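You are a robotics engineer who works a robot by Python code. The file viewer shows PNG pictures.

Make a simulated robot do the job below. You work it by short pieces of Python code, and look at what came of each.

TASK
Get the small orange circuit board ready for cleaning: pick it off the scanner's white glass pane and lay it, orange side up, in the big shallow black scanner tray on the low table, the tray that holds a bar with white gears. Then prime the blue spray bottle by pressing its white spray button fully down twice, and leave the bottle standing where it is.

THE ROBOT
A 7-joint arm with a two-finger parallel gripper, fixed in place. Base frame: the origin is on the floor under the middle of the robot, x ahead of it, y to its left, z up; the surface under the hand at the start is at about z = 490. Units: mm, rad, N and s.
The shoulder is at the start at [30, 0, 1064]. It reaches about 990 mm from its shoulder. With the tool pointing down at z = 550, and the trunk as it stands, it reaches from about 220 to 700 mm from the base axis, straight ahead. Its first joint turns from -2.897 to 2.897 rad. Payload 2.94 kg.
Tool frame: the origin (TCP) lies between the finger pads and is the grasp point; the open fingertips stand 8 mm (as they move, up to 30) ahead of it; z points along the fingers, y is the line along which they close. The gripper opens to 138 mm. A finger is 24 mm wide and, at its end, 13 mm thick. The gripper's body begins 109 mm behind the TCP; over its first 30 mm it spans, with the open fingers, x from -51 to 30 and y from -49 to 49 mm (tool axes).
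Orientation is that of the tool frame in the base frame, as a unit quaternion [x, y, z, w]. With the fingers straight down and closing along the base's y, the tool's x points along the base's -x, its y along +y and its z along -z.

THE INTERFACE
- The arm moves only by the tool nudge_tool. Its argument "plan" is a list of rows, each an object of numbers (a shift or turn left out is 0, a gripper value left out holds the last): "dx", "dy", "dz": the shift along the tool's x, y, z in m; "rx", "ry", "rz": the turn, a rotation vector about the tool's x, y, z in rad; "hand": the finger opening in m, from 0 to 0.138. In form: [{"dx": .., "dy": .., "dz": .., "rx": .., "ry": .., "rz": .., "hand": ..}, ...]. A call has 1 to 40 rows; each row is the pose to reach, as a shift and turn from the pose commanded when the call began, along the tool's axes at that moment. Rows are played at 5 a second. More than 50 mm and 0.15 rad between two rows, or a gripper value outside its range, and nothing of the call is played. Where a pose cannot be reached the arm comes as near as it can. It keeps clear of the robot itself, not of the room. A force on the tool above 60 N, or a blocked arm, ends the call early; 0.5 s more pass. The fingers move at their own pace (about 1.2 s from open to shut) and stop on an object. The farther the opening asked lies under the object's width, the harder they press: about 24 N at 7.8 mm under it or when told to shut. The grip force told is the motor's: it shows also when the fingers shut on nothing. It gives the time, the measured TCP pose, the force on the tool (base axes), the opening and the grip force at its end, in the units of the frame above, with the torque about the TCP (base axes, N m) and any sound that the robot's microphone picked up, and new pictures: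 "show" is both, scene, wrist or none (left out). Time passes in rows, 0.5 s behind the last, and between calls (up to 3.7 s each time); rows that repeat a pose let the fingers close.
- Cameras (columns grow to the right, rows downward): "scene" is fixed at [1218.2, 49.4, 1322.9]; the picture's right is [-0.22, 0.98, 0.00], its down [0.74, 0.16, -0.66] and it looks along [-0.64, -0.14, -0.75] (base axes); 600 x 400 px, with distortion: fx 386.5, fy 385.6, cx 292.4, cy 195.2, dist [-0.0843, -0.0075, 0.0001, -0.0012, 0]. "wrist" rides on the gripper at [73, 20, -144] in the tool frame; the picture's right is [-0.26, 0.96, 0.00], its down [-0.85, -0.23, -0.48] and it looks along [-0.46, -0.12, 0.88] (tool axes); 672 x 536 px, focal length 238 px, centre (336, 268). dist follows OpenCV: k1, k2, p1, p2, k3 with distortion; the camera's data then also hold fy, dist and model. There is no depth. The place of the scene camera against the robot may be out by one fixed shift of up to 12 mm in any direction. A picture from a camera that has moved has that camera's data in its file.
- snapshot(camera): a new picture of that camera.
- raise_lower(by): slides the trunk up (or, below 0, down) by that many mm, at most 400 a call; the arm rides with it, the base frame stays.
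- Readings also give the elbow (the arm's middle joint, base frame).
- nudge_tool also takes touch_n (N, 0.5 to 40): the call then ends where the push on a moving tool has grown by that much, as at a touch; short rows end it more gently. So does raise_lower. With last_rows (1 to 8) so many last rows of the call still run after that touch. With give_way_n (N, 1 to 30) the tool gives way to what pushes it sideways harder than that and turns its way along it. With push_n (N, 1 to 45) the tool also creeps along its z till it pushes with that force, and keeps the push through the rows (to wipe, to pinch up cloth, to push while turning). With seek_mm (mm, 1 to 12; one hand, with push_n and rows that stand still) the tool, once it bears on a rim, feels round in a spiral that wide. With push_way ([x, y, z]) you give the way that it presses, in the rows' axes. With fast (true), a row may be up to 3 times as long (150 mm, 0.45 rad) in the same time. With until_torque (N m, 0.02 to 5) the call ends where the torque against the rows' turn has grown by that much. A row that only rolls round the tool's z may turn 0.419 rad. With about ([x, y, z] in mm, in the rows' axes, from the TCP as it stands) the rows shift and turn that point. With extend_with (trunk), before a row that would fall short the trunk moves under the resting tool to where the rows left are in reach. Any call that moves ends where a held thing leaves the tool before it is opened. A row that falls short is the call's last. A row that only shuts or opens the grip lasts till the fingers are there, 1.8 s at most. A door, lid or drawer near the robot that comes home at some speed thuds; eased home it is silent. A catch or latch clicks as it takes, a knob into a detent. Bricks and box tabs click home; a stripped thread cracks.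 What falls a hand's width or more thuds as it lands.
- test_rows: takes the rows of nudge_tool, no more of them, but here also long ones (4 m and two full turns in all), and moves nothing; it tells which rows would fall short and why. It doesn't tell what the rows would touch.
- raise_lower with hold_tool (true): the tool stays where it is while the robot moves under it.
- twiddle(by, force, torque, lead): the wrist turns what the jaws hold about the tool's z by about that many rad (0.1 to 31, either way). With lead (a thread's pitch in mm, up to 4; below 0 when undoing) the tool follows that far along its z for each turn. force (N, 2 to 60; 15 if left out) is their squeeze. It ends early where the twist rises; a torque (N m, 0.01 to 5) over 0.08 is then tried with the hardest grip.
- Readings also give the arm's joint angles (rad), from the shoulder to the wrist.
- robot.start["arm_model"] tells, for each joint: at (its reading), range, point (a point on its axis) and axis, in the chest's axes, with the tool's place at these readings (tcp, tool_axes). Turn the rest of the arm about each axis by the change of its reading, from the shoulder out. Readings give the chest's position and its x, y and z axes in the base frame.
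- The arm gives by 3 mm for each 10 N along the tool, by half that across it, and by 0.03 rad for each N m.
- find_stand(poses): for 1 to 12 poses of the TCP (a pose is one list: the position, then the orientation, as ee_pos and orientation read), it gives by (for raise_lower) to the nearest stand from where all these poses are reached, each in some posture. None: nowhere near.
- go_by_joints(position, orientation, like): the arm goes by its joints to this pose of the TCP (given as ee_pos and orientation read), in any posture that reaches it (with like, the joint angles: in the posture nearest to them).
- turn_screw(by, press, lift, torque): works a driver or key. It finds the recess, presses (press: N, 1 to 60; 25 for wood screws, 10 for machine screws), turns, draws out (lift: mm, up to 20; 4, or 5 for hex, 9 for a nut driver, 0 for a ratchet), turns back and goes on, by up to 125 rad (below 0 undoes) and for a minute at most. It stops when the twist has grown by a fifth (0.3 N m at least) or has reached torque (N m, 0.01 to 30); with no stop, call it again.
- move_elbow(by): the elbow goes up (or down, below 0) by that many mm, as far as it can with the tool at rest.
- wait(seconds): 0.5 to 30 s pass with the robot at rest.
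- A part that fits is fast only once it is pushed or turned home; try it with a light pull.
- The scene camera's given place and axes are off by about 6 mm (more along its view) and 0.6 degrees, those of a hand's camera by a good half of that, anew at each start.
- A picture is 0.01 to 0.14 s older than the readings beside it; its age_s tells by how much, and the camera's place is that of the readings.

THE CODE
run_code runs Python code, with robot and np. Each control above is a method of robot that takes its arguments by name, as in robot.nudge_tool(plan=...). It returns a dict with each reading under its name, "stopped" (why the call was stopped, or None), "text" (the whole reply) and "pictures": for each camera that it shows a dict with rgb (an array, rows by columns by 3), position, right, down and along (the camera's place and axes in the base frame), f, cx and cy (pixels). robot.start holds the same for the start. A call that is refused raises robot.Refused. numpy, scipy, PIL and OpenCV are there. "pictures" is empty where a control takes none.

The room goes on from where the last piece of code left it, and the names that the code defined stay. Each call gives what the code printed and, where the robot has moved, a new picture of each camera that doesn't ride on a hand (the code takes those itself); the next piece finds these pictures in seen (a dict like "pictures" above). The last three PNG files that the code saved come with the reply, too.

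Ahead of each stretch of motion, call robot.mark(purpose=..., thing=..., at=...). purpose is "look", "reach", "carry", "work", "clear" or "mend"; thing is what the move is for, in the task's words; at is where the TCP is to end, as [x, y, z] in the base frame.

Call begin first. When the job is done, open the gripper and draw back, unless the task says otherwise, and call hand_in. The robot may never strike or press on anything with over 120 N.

Request:
begin()

```text
The code runs in /workdir/runs/start0.
t: 0.0
ee_pos: [558.3, 79.7, 900.9]
orientation: [0.0, 1.0, 0.0, 0.0]
wrist_force: [0.1, 0.5, -0.1]
wrist_torque: [0.03, 0.02, -0.05]
grip_width: 137.8
grasp_force: 0.2
joint angles: [-0.173, 0.586, -0.031, 1.595, 0.021, 0.96, 0.136]
elbow: [252.7, 36.2, 1346.0]
trunk travel left (down, up): [-284.0, 169.0]
chest position: [0.4, -0.0, 1064.9]
chest axes: [[1.0, -0.0004, 0.0], [0.0004, 1.0, 0.0], [0.0, 0.0, 1.0]]
at 0 s; pictures: scene
```

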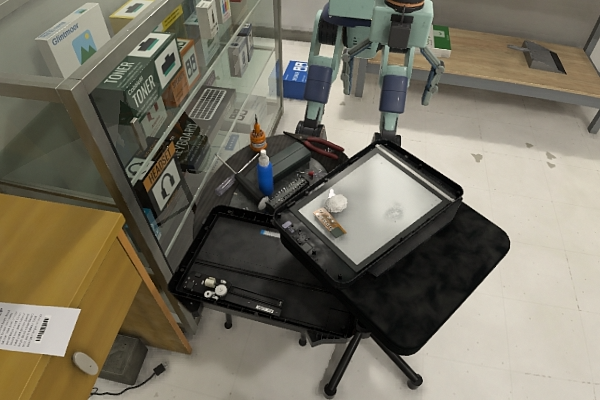

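```python
from PIL import Image
import cv2
print(robot.start.keys())
print(robot.start['arm_model'])
s=robot.snapshot(camera='scene'); w=robot.snapshot(camera='wrist')
S0=s['pictures']['scene']; W0=w['pictures']['wrist']
for p in (S0,W0): print({k:v for k,v in p.items() if k!='rgb'})
def save(p,name,box=None,sc=2):
    im=Image.fromarray(p['rgb'].astype(np.uint8))
    if box: im=im.crop(box)
    im=im.resize((int(im.width*sc),int(im.height*sc)),Image.LANCZOS); im.save(name)
save(S0,'s.png',(150,100,450,360),4)
save(W0,'w.png',None,2)
```

```text
dict_keys(['stopped', 'text', 't', 'ee_pos', 'orientation', 'wrist_force', 'wrist_torque', 'grip_width', 'grasp_force', 'joint angles', 'elbow', 'trunk travel left (down, up)', 'chest position', 'chest axes', 'pictures', 'arm_model'])
{'at': [-0.17331, 0.58573, -0.03072, 1.59541, 0.02112, 0.96063, 0.13614], 'range': [[-2.86234, 2.86234], [-1.46608, 2.05949], [-2.56563, 2.56563], [0.03491, 2.56563], [-2.86234, 2.86234], [-2.00713, 2.00713], [-3.00197, 3.00197]], 'point': [[30.0, 0.0, -140.0], [30.0, 0.0, 0.0], [88.8, 10.3, 90.0], [254.3, 38.2, 281.1], [364.5, 54.0, 245.0], [557.8, 80.4, 108.6], [557.8, 80.5, 38.6]], 'axis': [[0.0, 0.0, -1.0], [-0.1725, 0.985, 0.0], [0.5445, 0.0953, 0.8333], [-0.1472, 0.989, -0.0169], [0.8121, 0.1111, -0.5728], [-0.1353, 0.9908, 0.0004], [0.0001, 0.0004, -1.0]], 'slides': [False, False, False, False, False, False, False], 'tcp': [557.9, 80.5, -163.4], 'tool_axes': [[-1.0, 0.0004, -0.0001], [0.0004, 1.0, 0.0004], [0.0001, 0.0004, -1.0]]}
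{'position': array([1218.2,   49.4, 1322.9]), 'right': array([-0.2162,  0.9763,  0.    ]), 'down': array([ 0.7362,  0.163 , -0.6568]), 'along': array([-0.6413, -0.142 , -0.754 ]), 'f': 386.5, 'cx': 292.4, 'cy': 195.2, 'fy': 385.6, 'dist': array([-0.0843, -0.0075,  0.0001, -0.0012,  0.    ]), 'model': 'radial', 'age_s': 0.127}
{'position': array([ 484.3,  100. , 1044.9]), 'right': array([ 0.2634,  0.9647, -0.0016]), 'down': array([ 0.8481, -0.2308,  0.4768]), 'along': array([ 0.4596, -0.127 , -0.879 ]), 'f': 237.7, 'cx': 336.0, 'cy': 268.0, 'age_s': 0.131}
at 0 s; pictures: s.png, w.png
```

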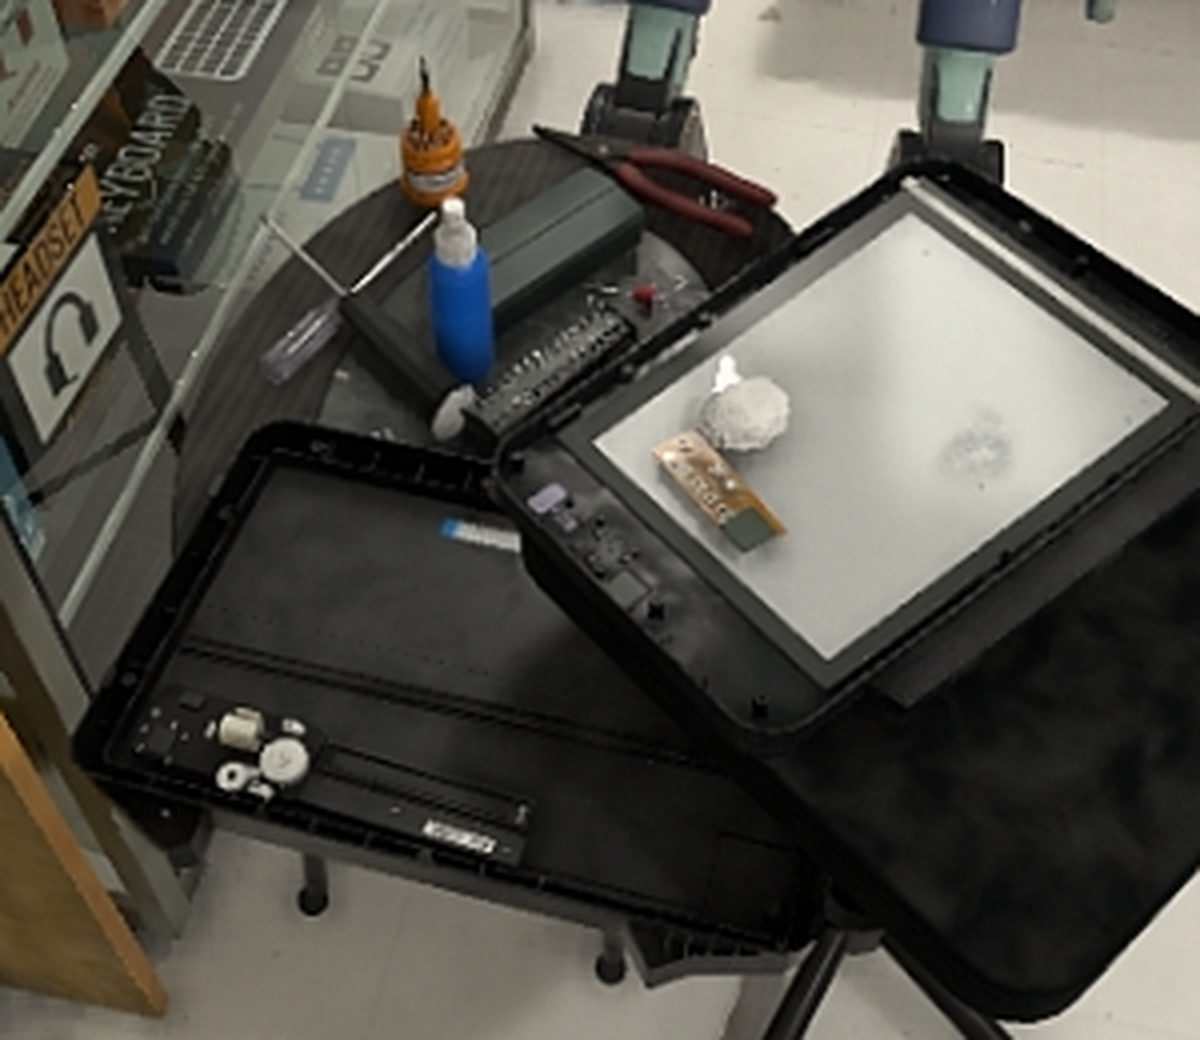

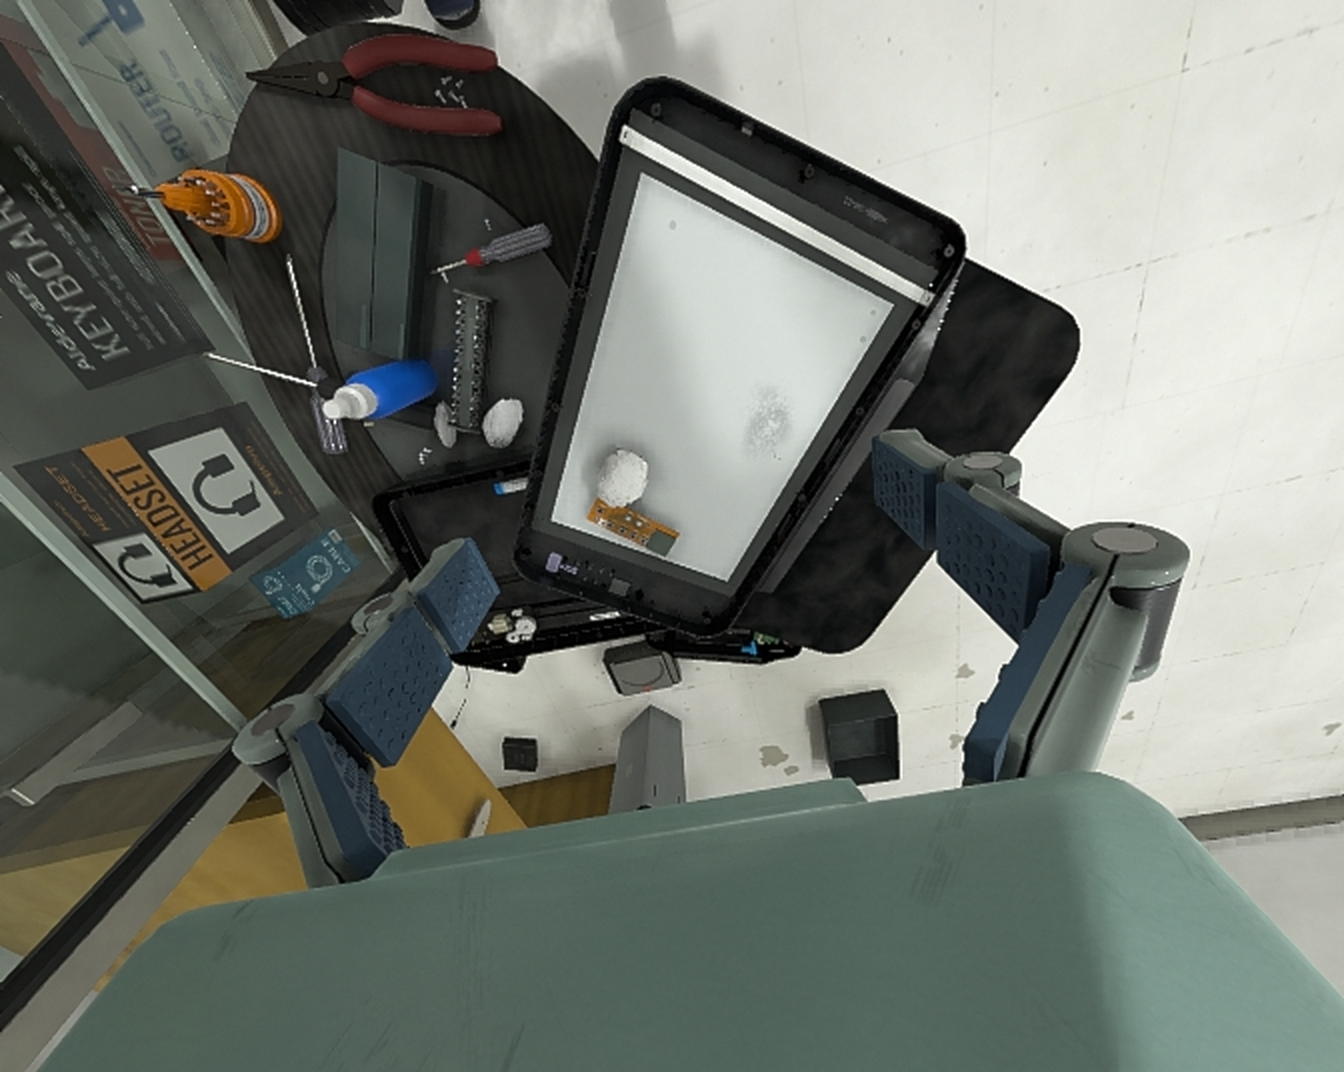

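```python
from PIL import ImageDraw
def zoom(p,name,box,sc=10,step=10,gain=1.0):
    a=p['rgb'].astype(float)
    if gain!=1: a=255*(a/255)**(1/gain)
    im=Image.fromarray(a.clip(0,255).astype(np.uint8)).crop(box)
    im=im.resize((im.width*sc,im.height*sc),Image.BICUBIC)
    d=ImageDraw.Draw(im)
    for x in range((box[0]//step+1)*step,box[2],step):
        X=(x-box[0]+.5)*sc; d.line([(X,0),(X,8)],fill='red'); d.text((X+2,8),str(x),fill='red')
        for y in range((box[1]//step+1)*step,box[3],step):
            Y=(y-box[1]+.5)*sc; d.ellipse([X-1,Y-1,X+1,Y+1],fill='cyan')
    for y in range((box[1]//step+1)*step,box[3],step):
        Y=(y-box[1]+.5)*sc; d.line([(0,Y),(8,Y)],fill='red'); d.text((10,Y-5),str(y),fill='red')
    im.save(name)
def ray(p,u,v):
    if 'dist' in p:
        K=np.array([[p['f'],0,p['cx']],[0,p['fy'],p['cy']],[0,0,1]])
        x,y=cv2.undistortPoints(np.array([[[u,v]]],float),K,np.array(p['dist']))[0,0]
    else: x=(u-p['cx'])/p['f']; y=(v-p['cy'])/p['f']
    d=x*p['right']+y*p['down']+p['along']; return np.array(p['position']),d/np.linalg.norm(d)
def atz(p,u,v,z):
    o,d=ray(p,u,v); return o+d*(z-o[2])/d[2]
def tri(*obs):
    A=np.zeros((3,3));b=np.zeros(3);rs=[]
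    for p,u,v in obs:
        o,d=ray(p,u,v);M=np.eye(3)-np.outer(d,d);A+=M;b+=M@o;rs.append((o,M))
    X=np.linalg.solve(A,b); return X.round(1),[round(float(np.linalg.norm(M@(X-o))),1) for o,M in rs]
def proj(p,X):
    d=np.array(X,float)-p['position'];x=d@p['right']/(d@p['along']);y=d@p['down']/(d@p['along'])
    if 'dist' in p:
        k1,k2,p1,p2,k3=p['dist'];r2=x*x+y*y;f=1+k1*r2+k2*r2*r2
        x,y=x*f+2*p1*x*y+p2*(r2+2*x*x),y*f+p1*(r2+2*y*y)+2*p2*x*y
    return np.array([p['cx']+p['f']*x,p['cy']+p.get('fy',p['f'])*y])
zoom(S0,'s.png',(290,180,370,275),11)
zoom(W0,'w.png',(265,210,375,300),11)
```

```text
at 0 s; pictures: s.png, w.png
```

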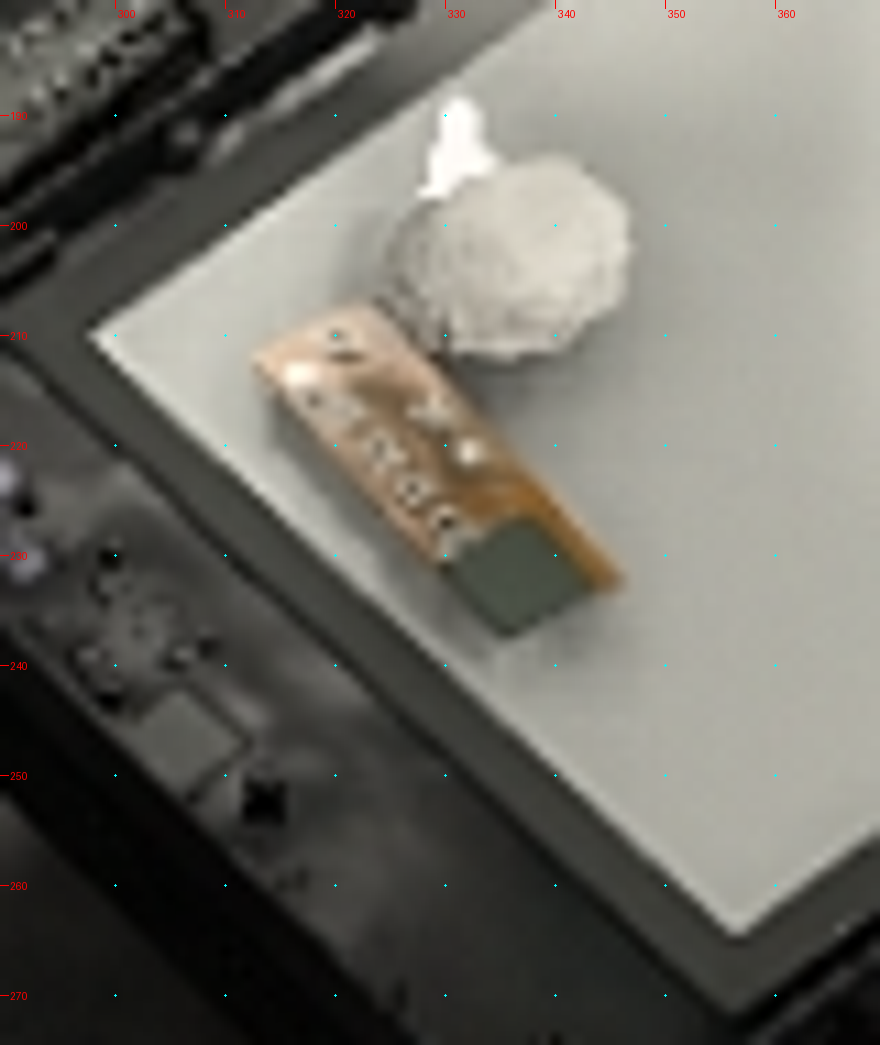

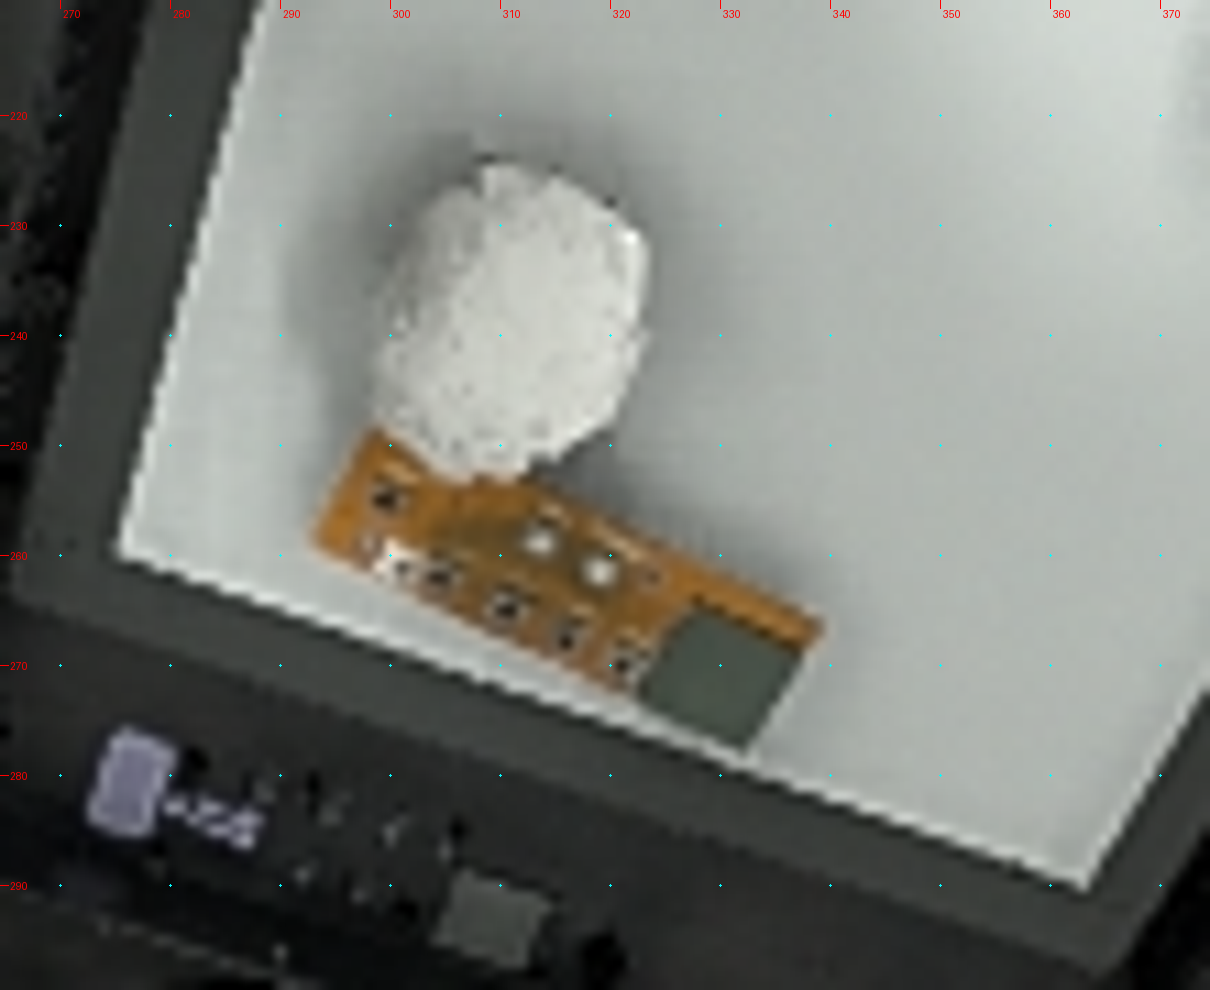

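```python
pairs={'paneA':((297.6,210),(275.2,260)),'paneB':((356.5,264.7),(363.3,290.3)),
'paneC':((377.3,152.5),(320,86.5)),'paneD':((442,200.5),(446,152.5)),
'b1':((312.2,212),(292.5,258.7)),'b2':((322.8,206.8),(298.3,248)),'b3':((346.3,232.4),(339.6,266)),'b4':((335.6,237.7),(332.3,277.8)),
'c1':((328.8,217),(313.6,258.7)),'c2':((332,220.5),(319,261.4)),'wad':((336.5,203),(311.5,238.5))}
for k,(a,b) in pairs.items(): print(k,tri((S0,*a),(W0,*b)))
zoom(S0,'s.png',(240,135,300,215),12)
zoom(W0,'w.png',(145,160,240,235),12)
zoom(W0,'w2.png',(175,215,345,345),7,gain=2)
```

```text
paneA (array([658.3, -67.8, 618.1]), [6.4, 6.4])
paneB (array([777.4,  85.4, 616. ]), [4.9, 4.9])
paneC (array([413.5, 101. , 613.1]), [6.5, 6.5])
paneD (array([550.6, 273.1, 609.7]), [3.9, 3.9])
b1 (array([662.1, -32.1, 624. ]), [5.8, 5.8])
b2 (array([642.9, -11.7, 626. ]), [7.0, 7.0])
b3 (array([703. ,  52.7, 622.5]), [5.6, 5.6])
b4 (array([724.1,  31.6, 625.4]), [5.6, 5.6])
c1 (array([671.6,   8.3, 627.2]), [5.4, 5.4])
c2 (array([680. ,  16.8, 627.2]), [5.5, 5.5])
wad (array([629.3,  18.9, 630.9]), [6.1, 6.1])
at 0 s; pictures: s.png, w.png, w2.png
```

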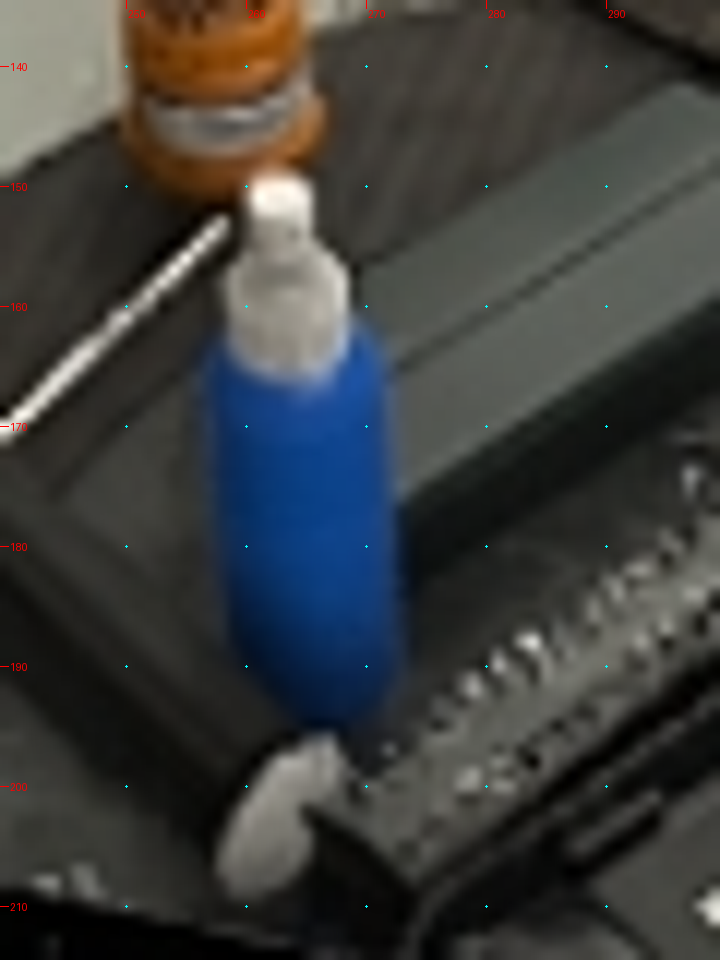

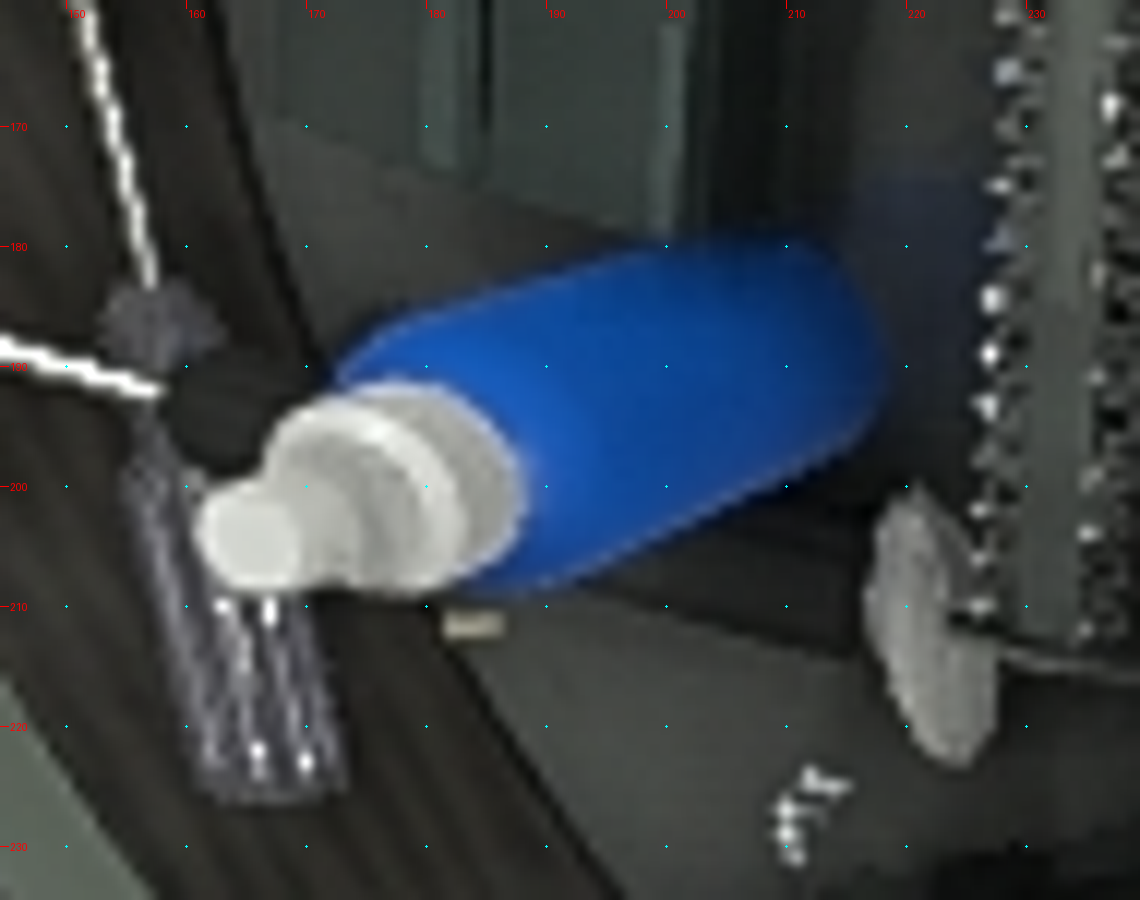

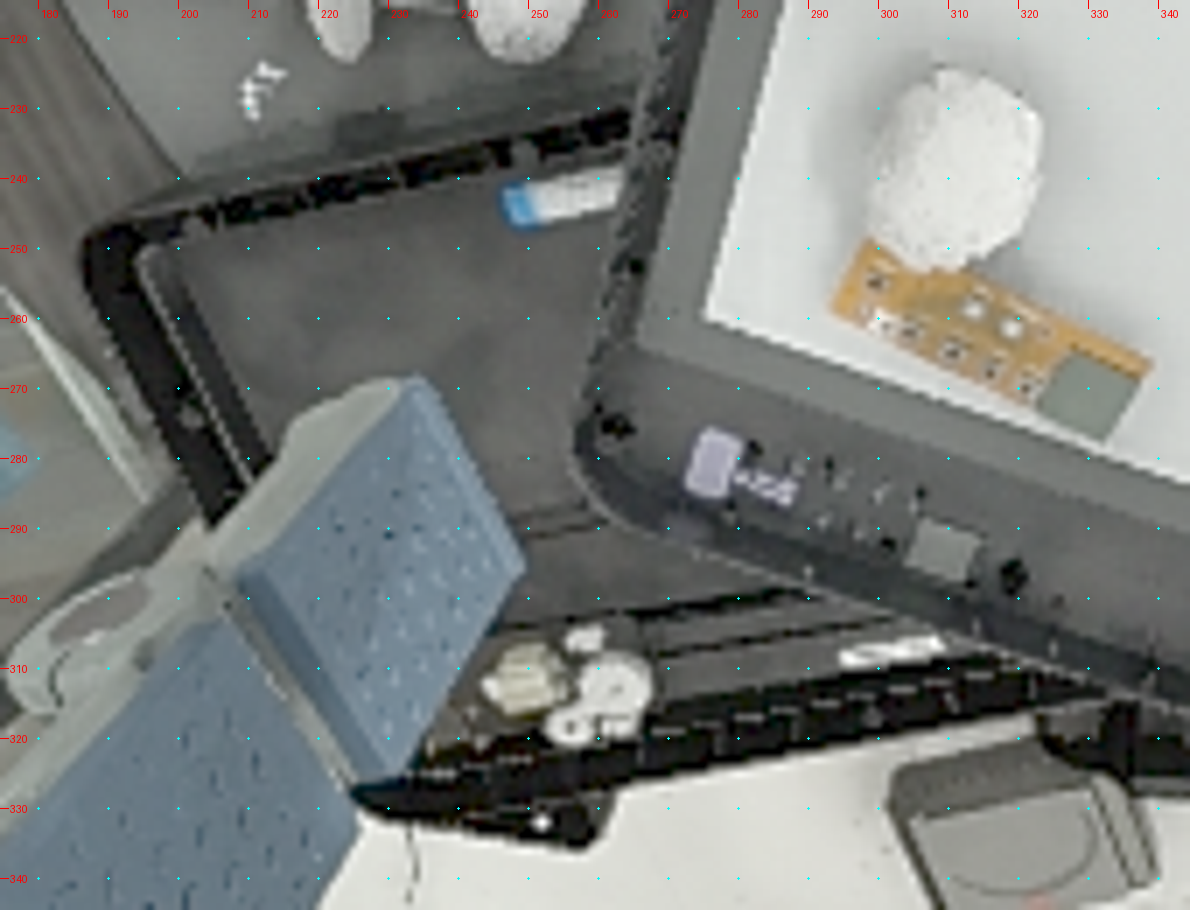

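```python
zoom(S0,'s.png',(160,190,370,350),6,gain=2)
pairs2={'button':((263,151),(165.3,204.3)),'blue':((262.5,232),(248.6,244)),'gear':((221,290),(262.7,312.7)),'gear2':((207.5,294),(256,318.2)),'label':((264.5,309),(302,307.5)),
'lilac':((286.8,224.5),(276.5,280.5))}
for k,(a,b) in pairs2.items(): print(k,tri((S0,*a),(W0,*b)))
save(S0,'s2.png',None,2.4)
```

```text
button (array([ 503.4, -192.4,  645.3]), [7.3, 7.3])
blue (array([ 650.5, -164.3,  492.3]), [8.4, 8.4])
gear (array([ 846.1, -207.4,  514. ]), [6.7, 6.7])
gear2 (array([ 861.3, -235.4,  511.3]), [6.9, 6.9])
label (array([865.5, -98.8, 503.5]), [6.3, 6.3])
lilac (array([704.2, -83.5, 617.2]), [6.8, 6.8])
at 0 s; pictures: s.png, s2.png
```

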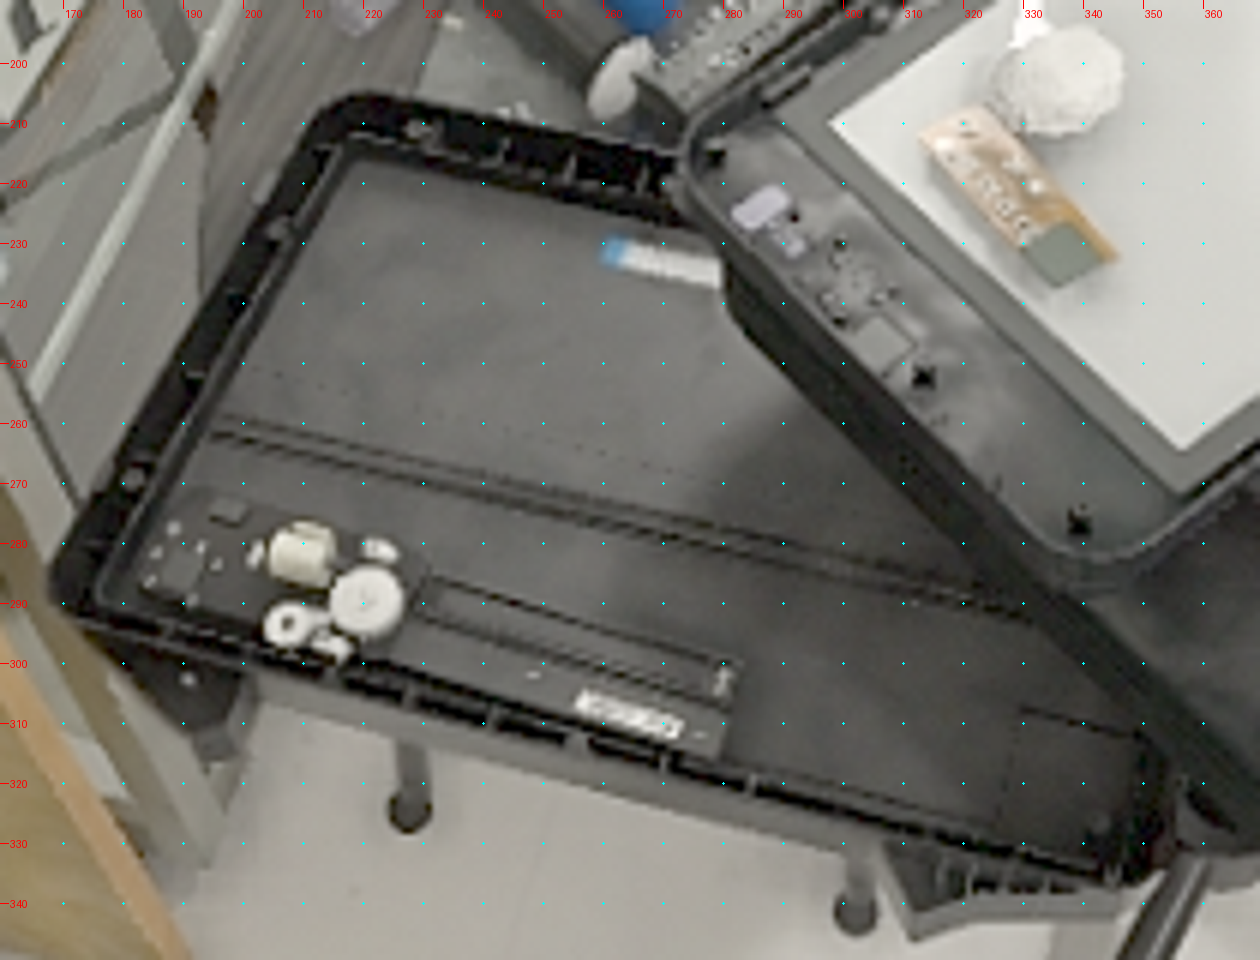

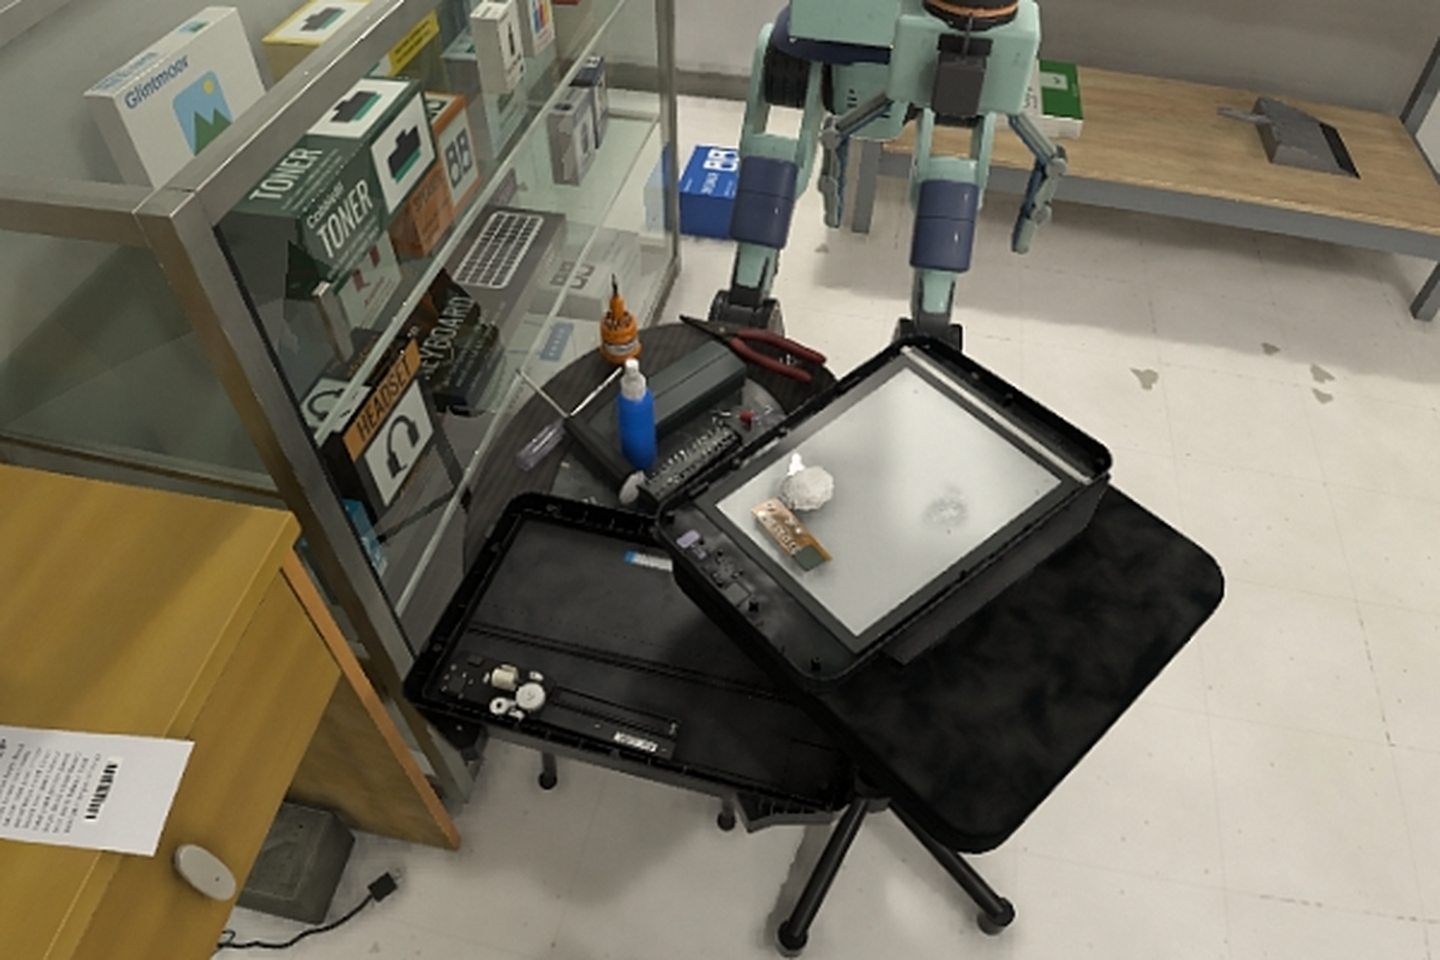

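```python
for uv in [(220,218),(275,230),(270,272),(198,257),(238,245),(250,266)]: print('tray',uv,atz(S0,*uv,490).round())
for uv in [(201,249),(245,242),(255,287),(235,260)]: print('trayW',uv,atz(W0,*uv,490).round())
for uv in [(273,216),(280,229),(335,283)]: print('scanner',atz(S0,*uv,630).round())
for uv in [(257,278),(265,290),(265,230)]: print('scannerW',atz(W0,*uv,630).round())
for uv in [(470/2.4,795/2.4),(680/2.4,275/2.4)]: print('cab floor',atz(S0,*uv,0).round())
for z in (900,1000,1100):
  for uv in [(195/2.4,205/2.4),(435/2.4,0)]: print('cab top',atz(S0,*uv,z).round())
from scipy.spatial.transform import Rotation as Rot
Rdown=Rot.from_quat([0,1,0,0])
def ori(yaw_deg,tilt_deg=0,tdir=0):
    # tilt: the fingers lean towards the base heading tdir
    t=np.radians(tdir); ax=np.array([np.sin(t),-np.cos(t),0])
    return Rot.from_rotvec(ax*np.radians(tilt_deg))*Rot.from_euler('z',yaw_deg,degrees=True)*Rdown
print(ori(46).as_matrix().round(2), ori(0,10,0).as_matrix().round(2))
for ps in ([[695,18,622,*ori(46).as_quat()]],[[700,-225,500,*ori(0).as_quat()]],[[700,-225,500,*ori(46).as_quat()]],[[690,-225,500,*ori(90).as_quat()]],[[503,-192,650,*ori(0).as_quat()]]):
    print(robot.find_stand(poses=[[float(x) for x in p] for p in ps])['text'])
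```

```text
tray (220, 218) [ 633. -282.  490.]
tray (275, 230) [ 640. -126.  490.]
tray (270, 272) [ 765. -107.  490.]
tray (198, 257) [ 764. -295.  490.]
tray (238, 245) [ 707. -207.  490.]
tray (250, 266) [ 760. -159.  490.]
trayW (201, 249) [ 631. -298.  490.]
trayW (245, 242) [ 643. -181.  490.]
trayW (255, 287) [ 773. -213.  490.]
trayW (235, 260) [ 682. -228.  490.]
scanner [ 700. -111.  630.]
scanner [732. -86. 630.]
scanner [838.  52. 630.]
scannerW [ 681. -121.  630.]
scannerW [ 713. -117.  630.]
scannerW [591. -64. 630.]
cab floor [ 787. -393.    0.]
cab floor [-479. -378.    0.]
cab top [ 663. -510.  900.]
cab top [ 228. -482.  900.]
cab top [ 794. -378. 1000.]
cab top [ 462. -356. 1000.]
cab top [ 925. -246. 1100.]
cab top [ 697. -231. 1100.]
[[-0.69 -0.72  0.  ]
 [-0.72  0.69  0.  ]
 [-0.    0.   -1.  ]] [[-0.98  0.    0.17]
 [ 0.    1.    0.  ]
 [-0.17  0.   -0.98]]
by: -100.0
by: None
by: None
by: None
by: 0.0
at 0 s; pictures: scene
```

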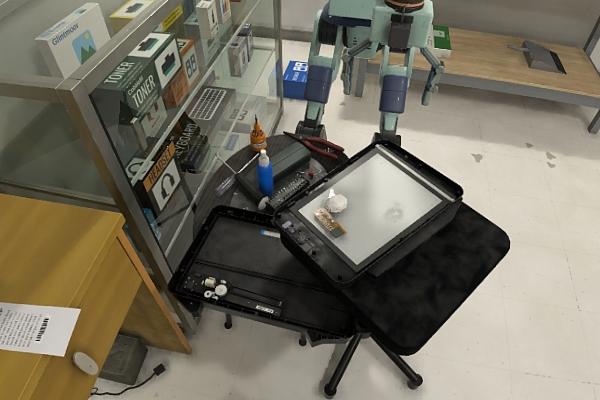

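```python
def fs(*ps): return robot.find_stand(poses=[[float(x) for x in (*p,*R.as_quat())] for p,R in ps])['text']
for p,R,n in [((680,-215,525),ori(0),'flat'),((670,-225,525),ori(46),'flat46'),((690,-225,525),ori(0,6,0),'t6'),((695,-225,525),ori(0,10,0),'t10'),((695,-225,525),ori(-15,10,-15),'t10b')]:
    print(n,fs((p,R)))
print('table edge',atz(W0,175,12,480).round(),atz(W0,290,70,480).round())
AM=robot.start['arm_model']
def fk(q,chest):
    R=Rot.identity();t=np.zeros(3);pts=[]
    for i in range(7):
        p=np.array(AM['point'][i]);a=np.array(AM['axis'][i]);a=a/np.linalg.norm(a)
        pts.append(R.apply(p)+t+chest)
        r=Rot.from_rotvec(a*(q[i]-AM['at'][i]))
        t=R.apply(p-r.apply(p))+t;R=R*r
    return R.apply(AM['tcp'])+t+chest,pts
last=robot.start
def cur(r=None):
    r=r or last; return np.array(r['ee_pos'],float),Rot.from_quat(r['orientation'])
def rows_from(poses,P0,R0):
    out=[]
    for P,R,h in poses:
        d=R0.inv().apply(np.array(P)-P0)/1000; rv=(R0.inv()*R).as_rotvec()
        row=dict(dx=d[0],dy=d[1],dz=d[2],rx=rv[0],ry=rv[1],rz=rv[2])
        if h is not None: row['hand']=h/1000
        out.append({k:float(v) for k,v in row.items()})
    return out
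from math import comb
def bez(ctrl,R0,R1,n,h0=None,h1=None,rot=(0,1),ease=True):
    ctrl=np.array(ctrl,float);m=len(ctrl)-1
    T=np.linspace(0,1,400);C=sum(comb(m,i)*np.outer((1-T)**(m-i)*T**i,ctrl[i]) for i in range(m+1))
    L=np.r_[0,np.cumsum(np.linalg.norm(np.diff(C,axis=0),axis=1))];L/=L[-1]
    rv=(R1*R0.inv()).as_rotvec();out=[]
    for k in range(1,n+1):
        s=k/n; s=(1-np.cos(np.pi*s))/2*0.7+0.3*s if ease else s
        P=np.array([np.interp(s,L,C[:,j]) for j in range(3)])
        a=np.clip((s-rot[0])/(rot[1]-rot[0]),0,1)
        out.append((P,Rot.from_rotvec(rv*a)*R0,None if h1 is None else (h1 if h0 is None else h0+(h1-h0)*s)))
    return out
def show(r):
    print(r['text'])
P0,R0=cur()
plan=rows_from(bez([P0,(688,17,900)],R0,ori(46,6,46),8,None,48),P0,R0)
print(robot.test_rows(plan=plan)['text'])
```

```text
flat by: None
flat46 by: None
t6 by: -200.0
t10 by: -200.0
t10b by: -200.0
table edge [ 228. -116.  480.] [352.  46. 480.]
every row is in reach
at 0 s; pictures: scene
```

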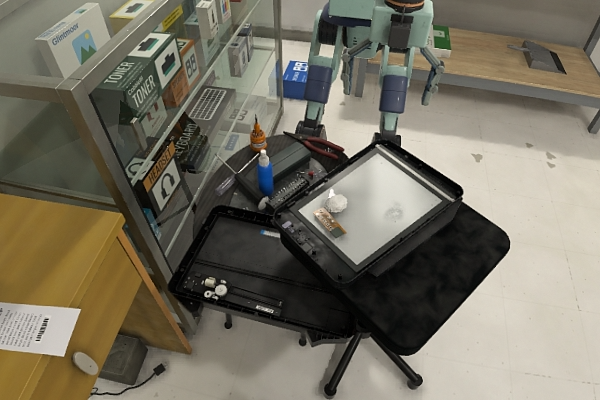

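```python
robot.mark(purpose='reach',thing='small orange circuit board',at=[688,17,900])
last=robot.nudge_tool(plan=plan,show='both'); show(last)
W1=last['pictures']['wrist'];S1=last['pictures']['scene']
save(W1,'w.png',None,2)
```

```text
t: 2.0
ee_pos: [686.0, 16.9, 899.4]
orientation: [-0.392, 0.919, 0.02, 0.045]
wrist_force: [-0.5, -0.3, -0.1]
wrist_torque: [0.04, -0.03, 0.0]
grip_width: 48.6
grasp_force: 0.2
joint angles: [0.091, 0.89, 0.171, 1.056, -0.066, 1.134, -0.766]
elbow: [332.0, -22.9, 1266.0]
joints allow a turn about the tool's z of: [4.189, -2.618]
trunk travel left (down, up): [-284.0, 169.0]
chest position: [0.5, -0.1, 1064.9]
chest axes: [[1.0, 0.0, -0.0002], [0.0, 1.0, 0.0001], [0.0002, -0.0001, 1.0]]
at 2 s; pictures: scene, w.png
```

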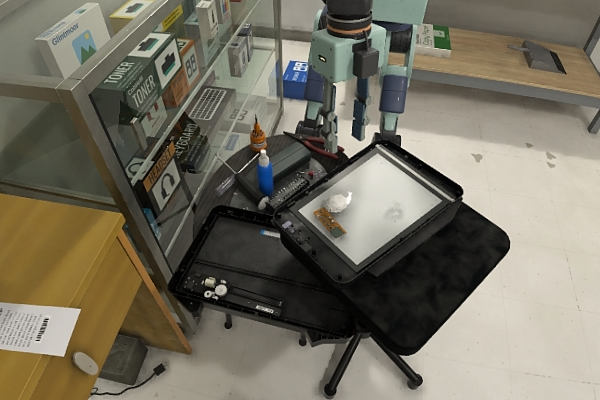

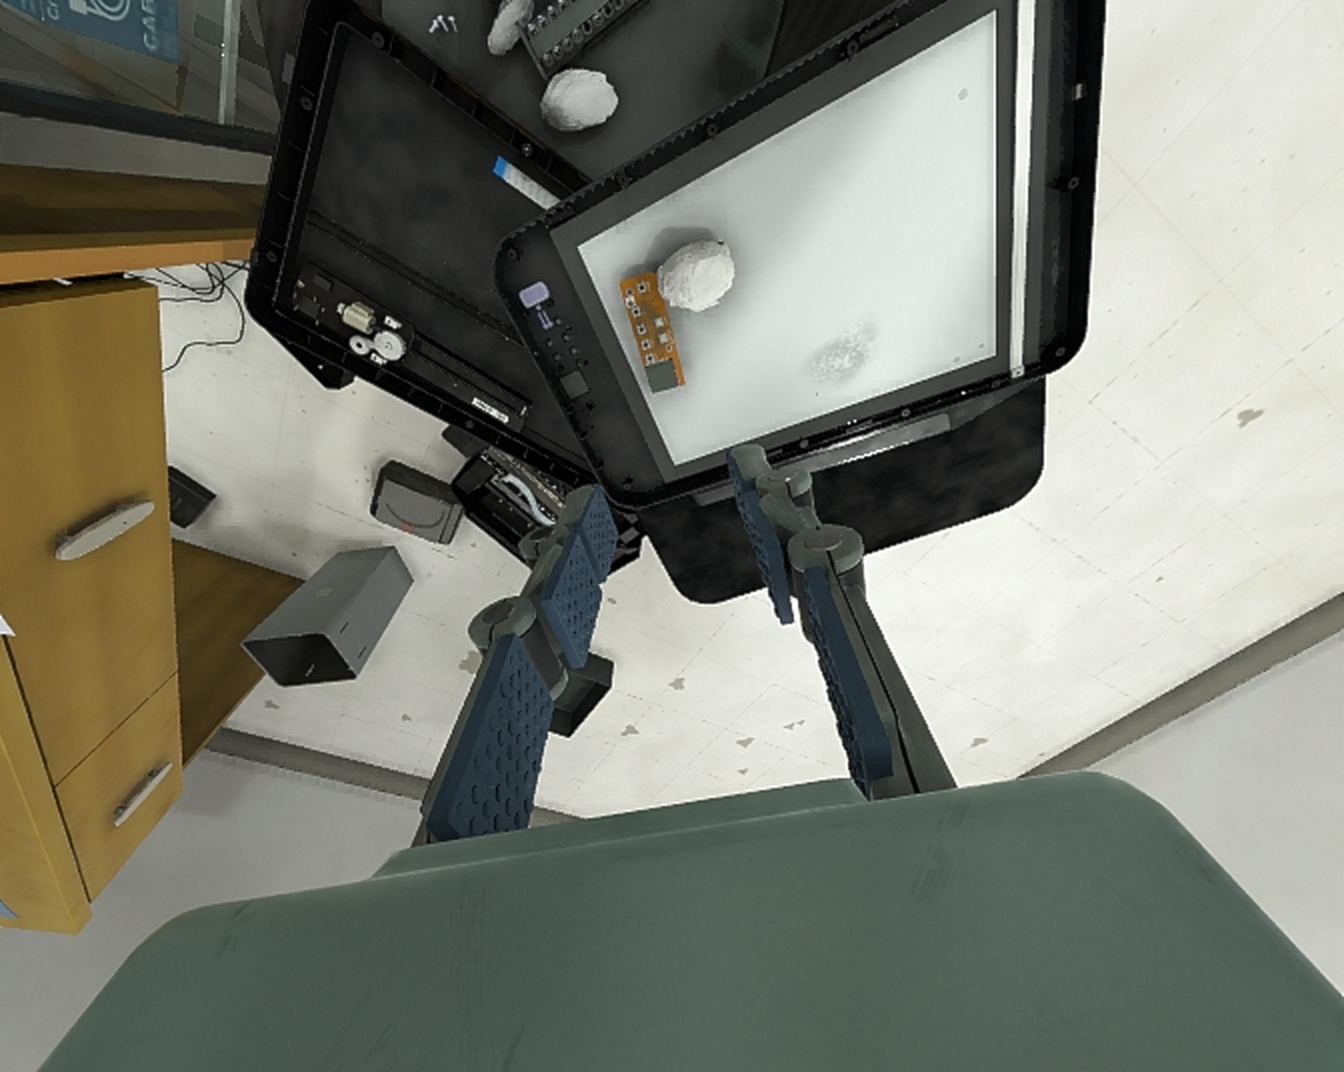

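```python
W1=robot.snapshot(camera='wrist')['pictures']['wrist']
robot.mark(purpose='reach',thing='small orange circuit board',at=[688,17,705])
last=robot.raise_lower(by=-195); show(last)
r=robot.snapshot(camera='wrist');W2=r['pictures']['wrist'];print(r['text'])
save(W2,'w.png',None,2)
zoom(W1,'w1.png',(275,105,385,240),8)
```

```text
t: 5.1
ee_pos: [687.4, 16.9, 706.7]
orientation: [-0.39, 0.919, 0.021, 0.046]
wrist_force: [-0.8, -0.6, -1.0]
wrist_torque: [-0.02, 0.0, 0.01]
grip_width: 48.6
grasp_force: 0.1
joint angles: [0.093, 0.887, 0.176, 1.065, -0.072, 1.127, -0.759]
elbow: [329.3, -20.6, 1072.4]
trunk travel left (down, up): [-89.0, 364.0]
chest position: [-0.9, -0.4, 869.8]
chest axes: [[1.0, 0.0, -0.0001], [0.0, 1.0, 0.0], [0.0001, 0.0, 1.0]]
taken
at 5 s; pictures: scene, w.png, w1.png
```

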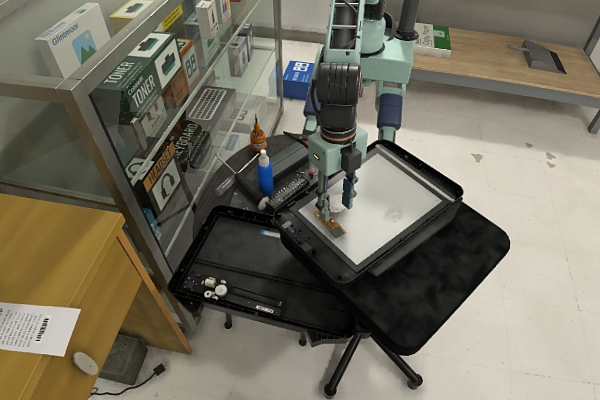

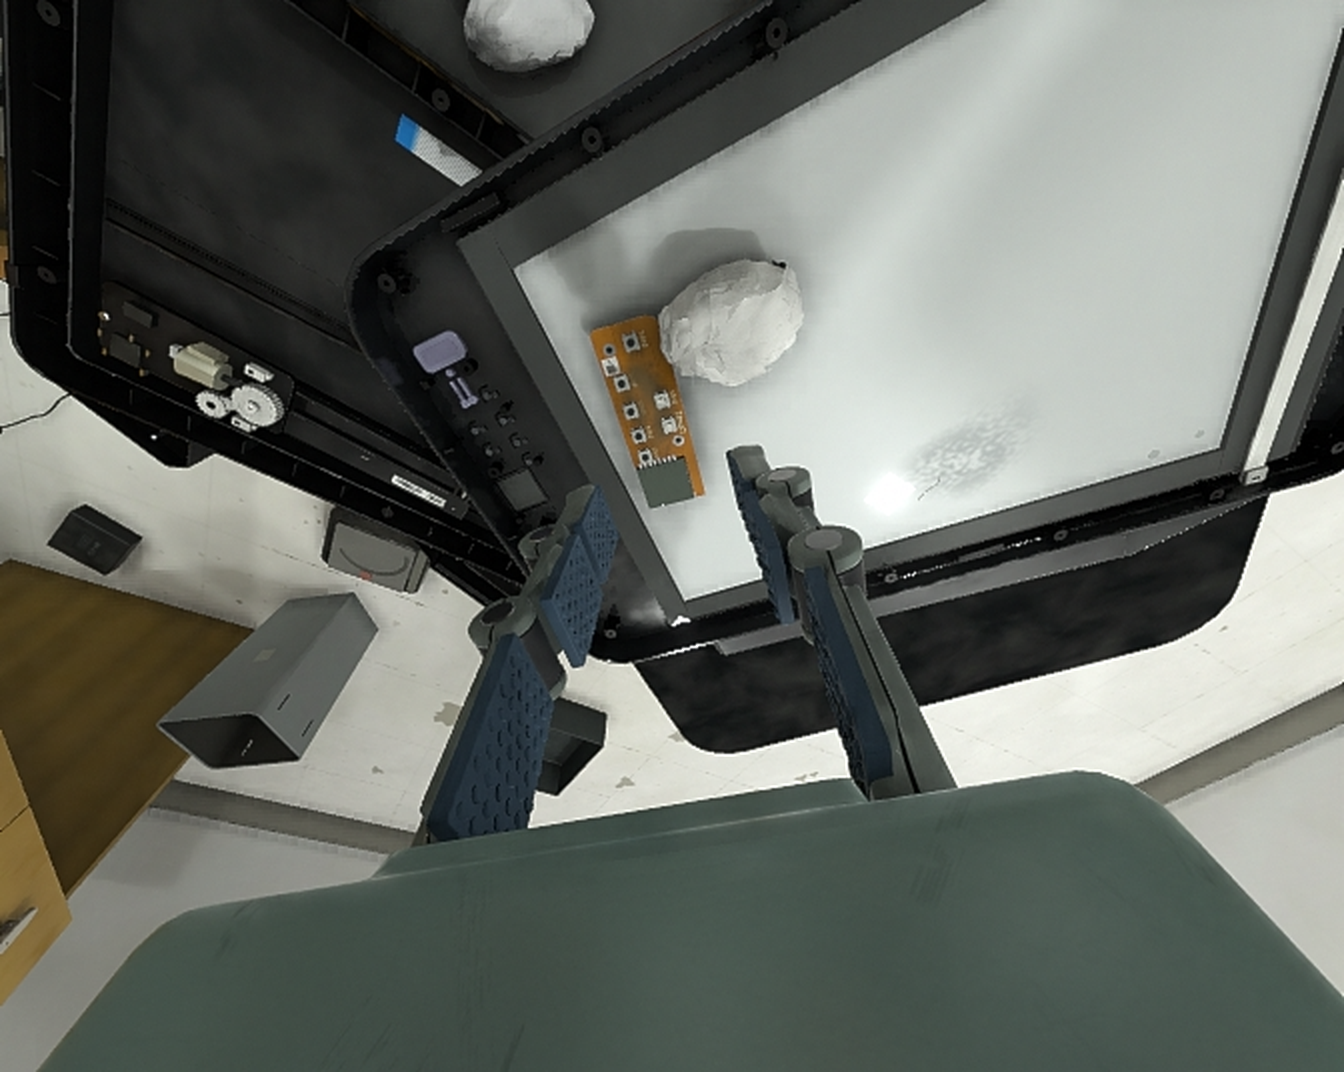

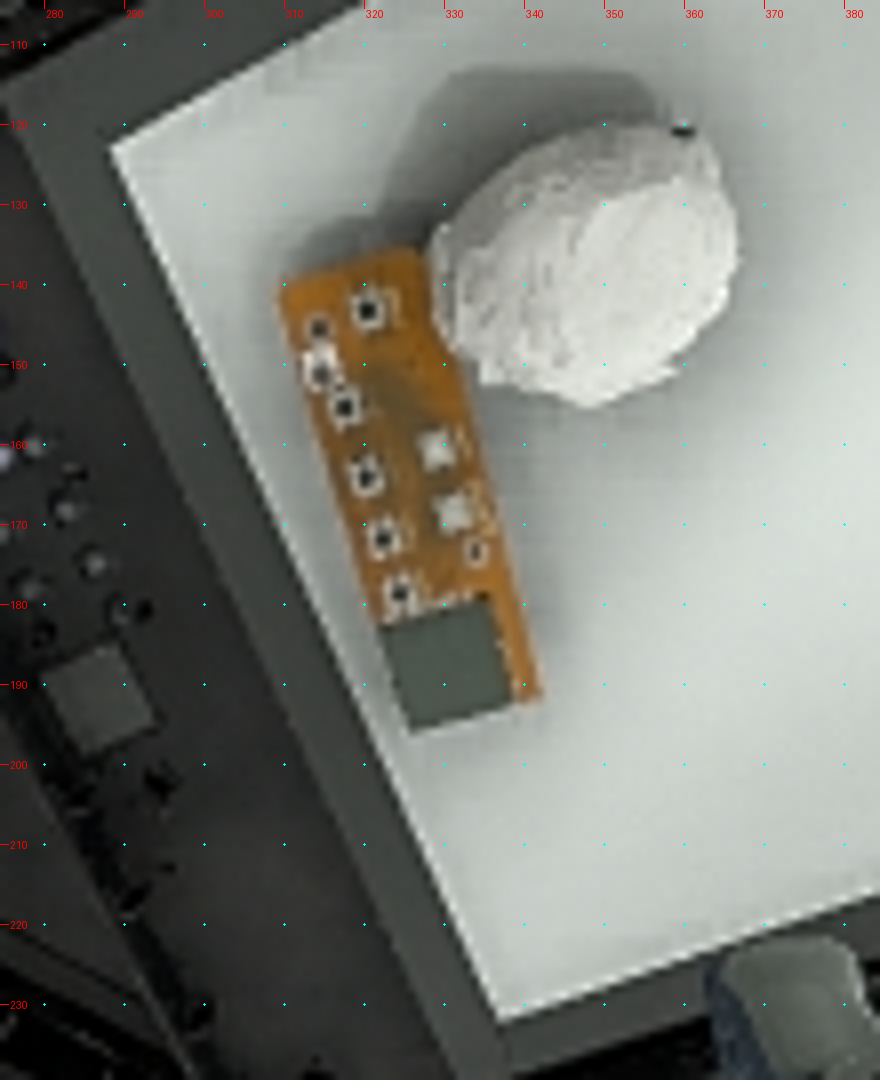

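```python
S2=seen['scene']
zoom(W2,'w1.png',(275,145,390,270),9)
zoom(W2,'w2.png',(220,100,400,320),5)
zoom(S2,'s.png',(295,150,375,250),10)
```

```text
at 5 s; pictures: w1.png, w2.png, s.png
```

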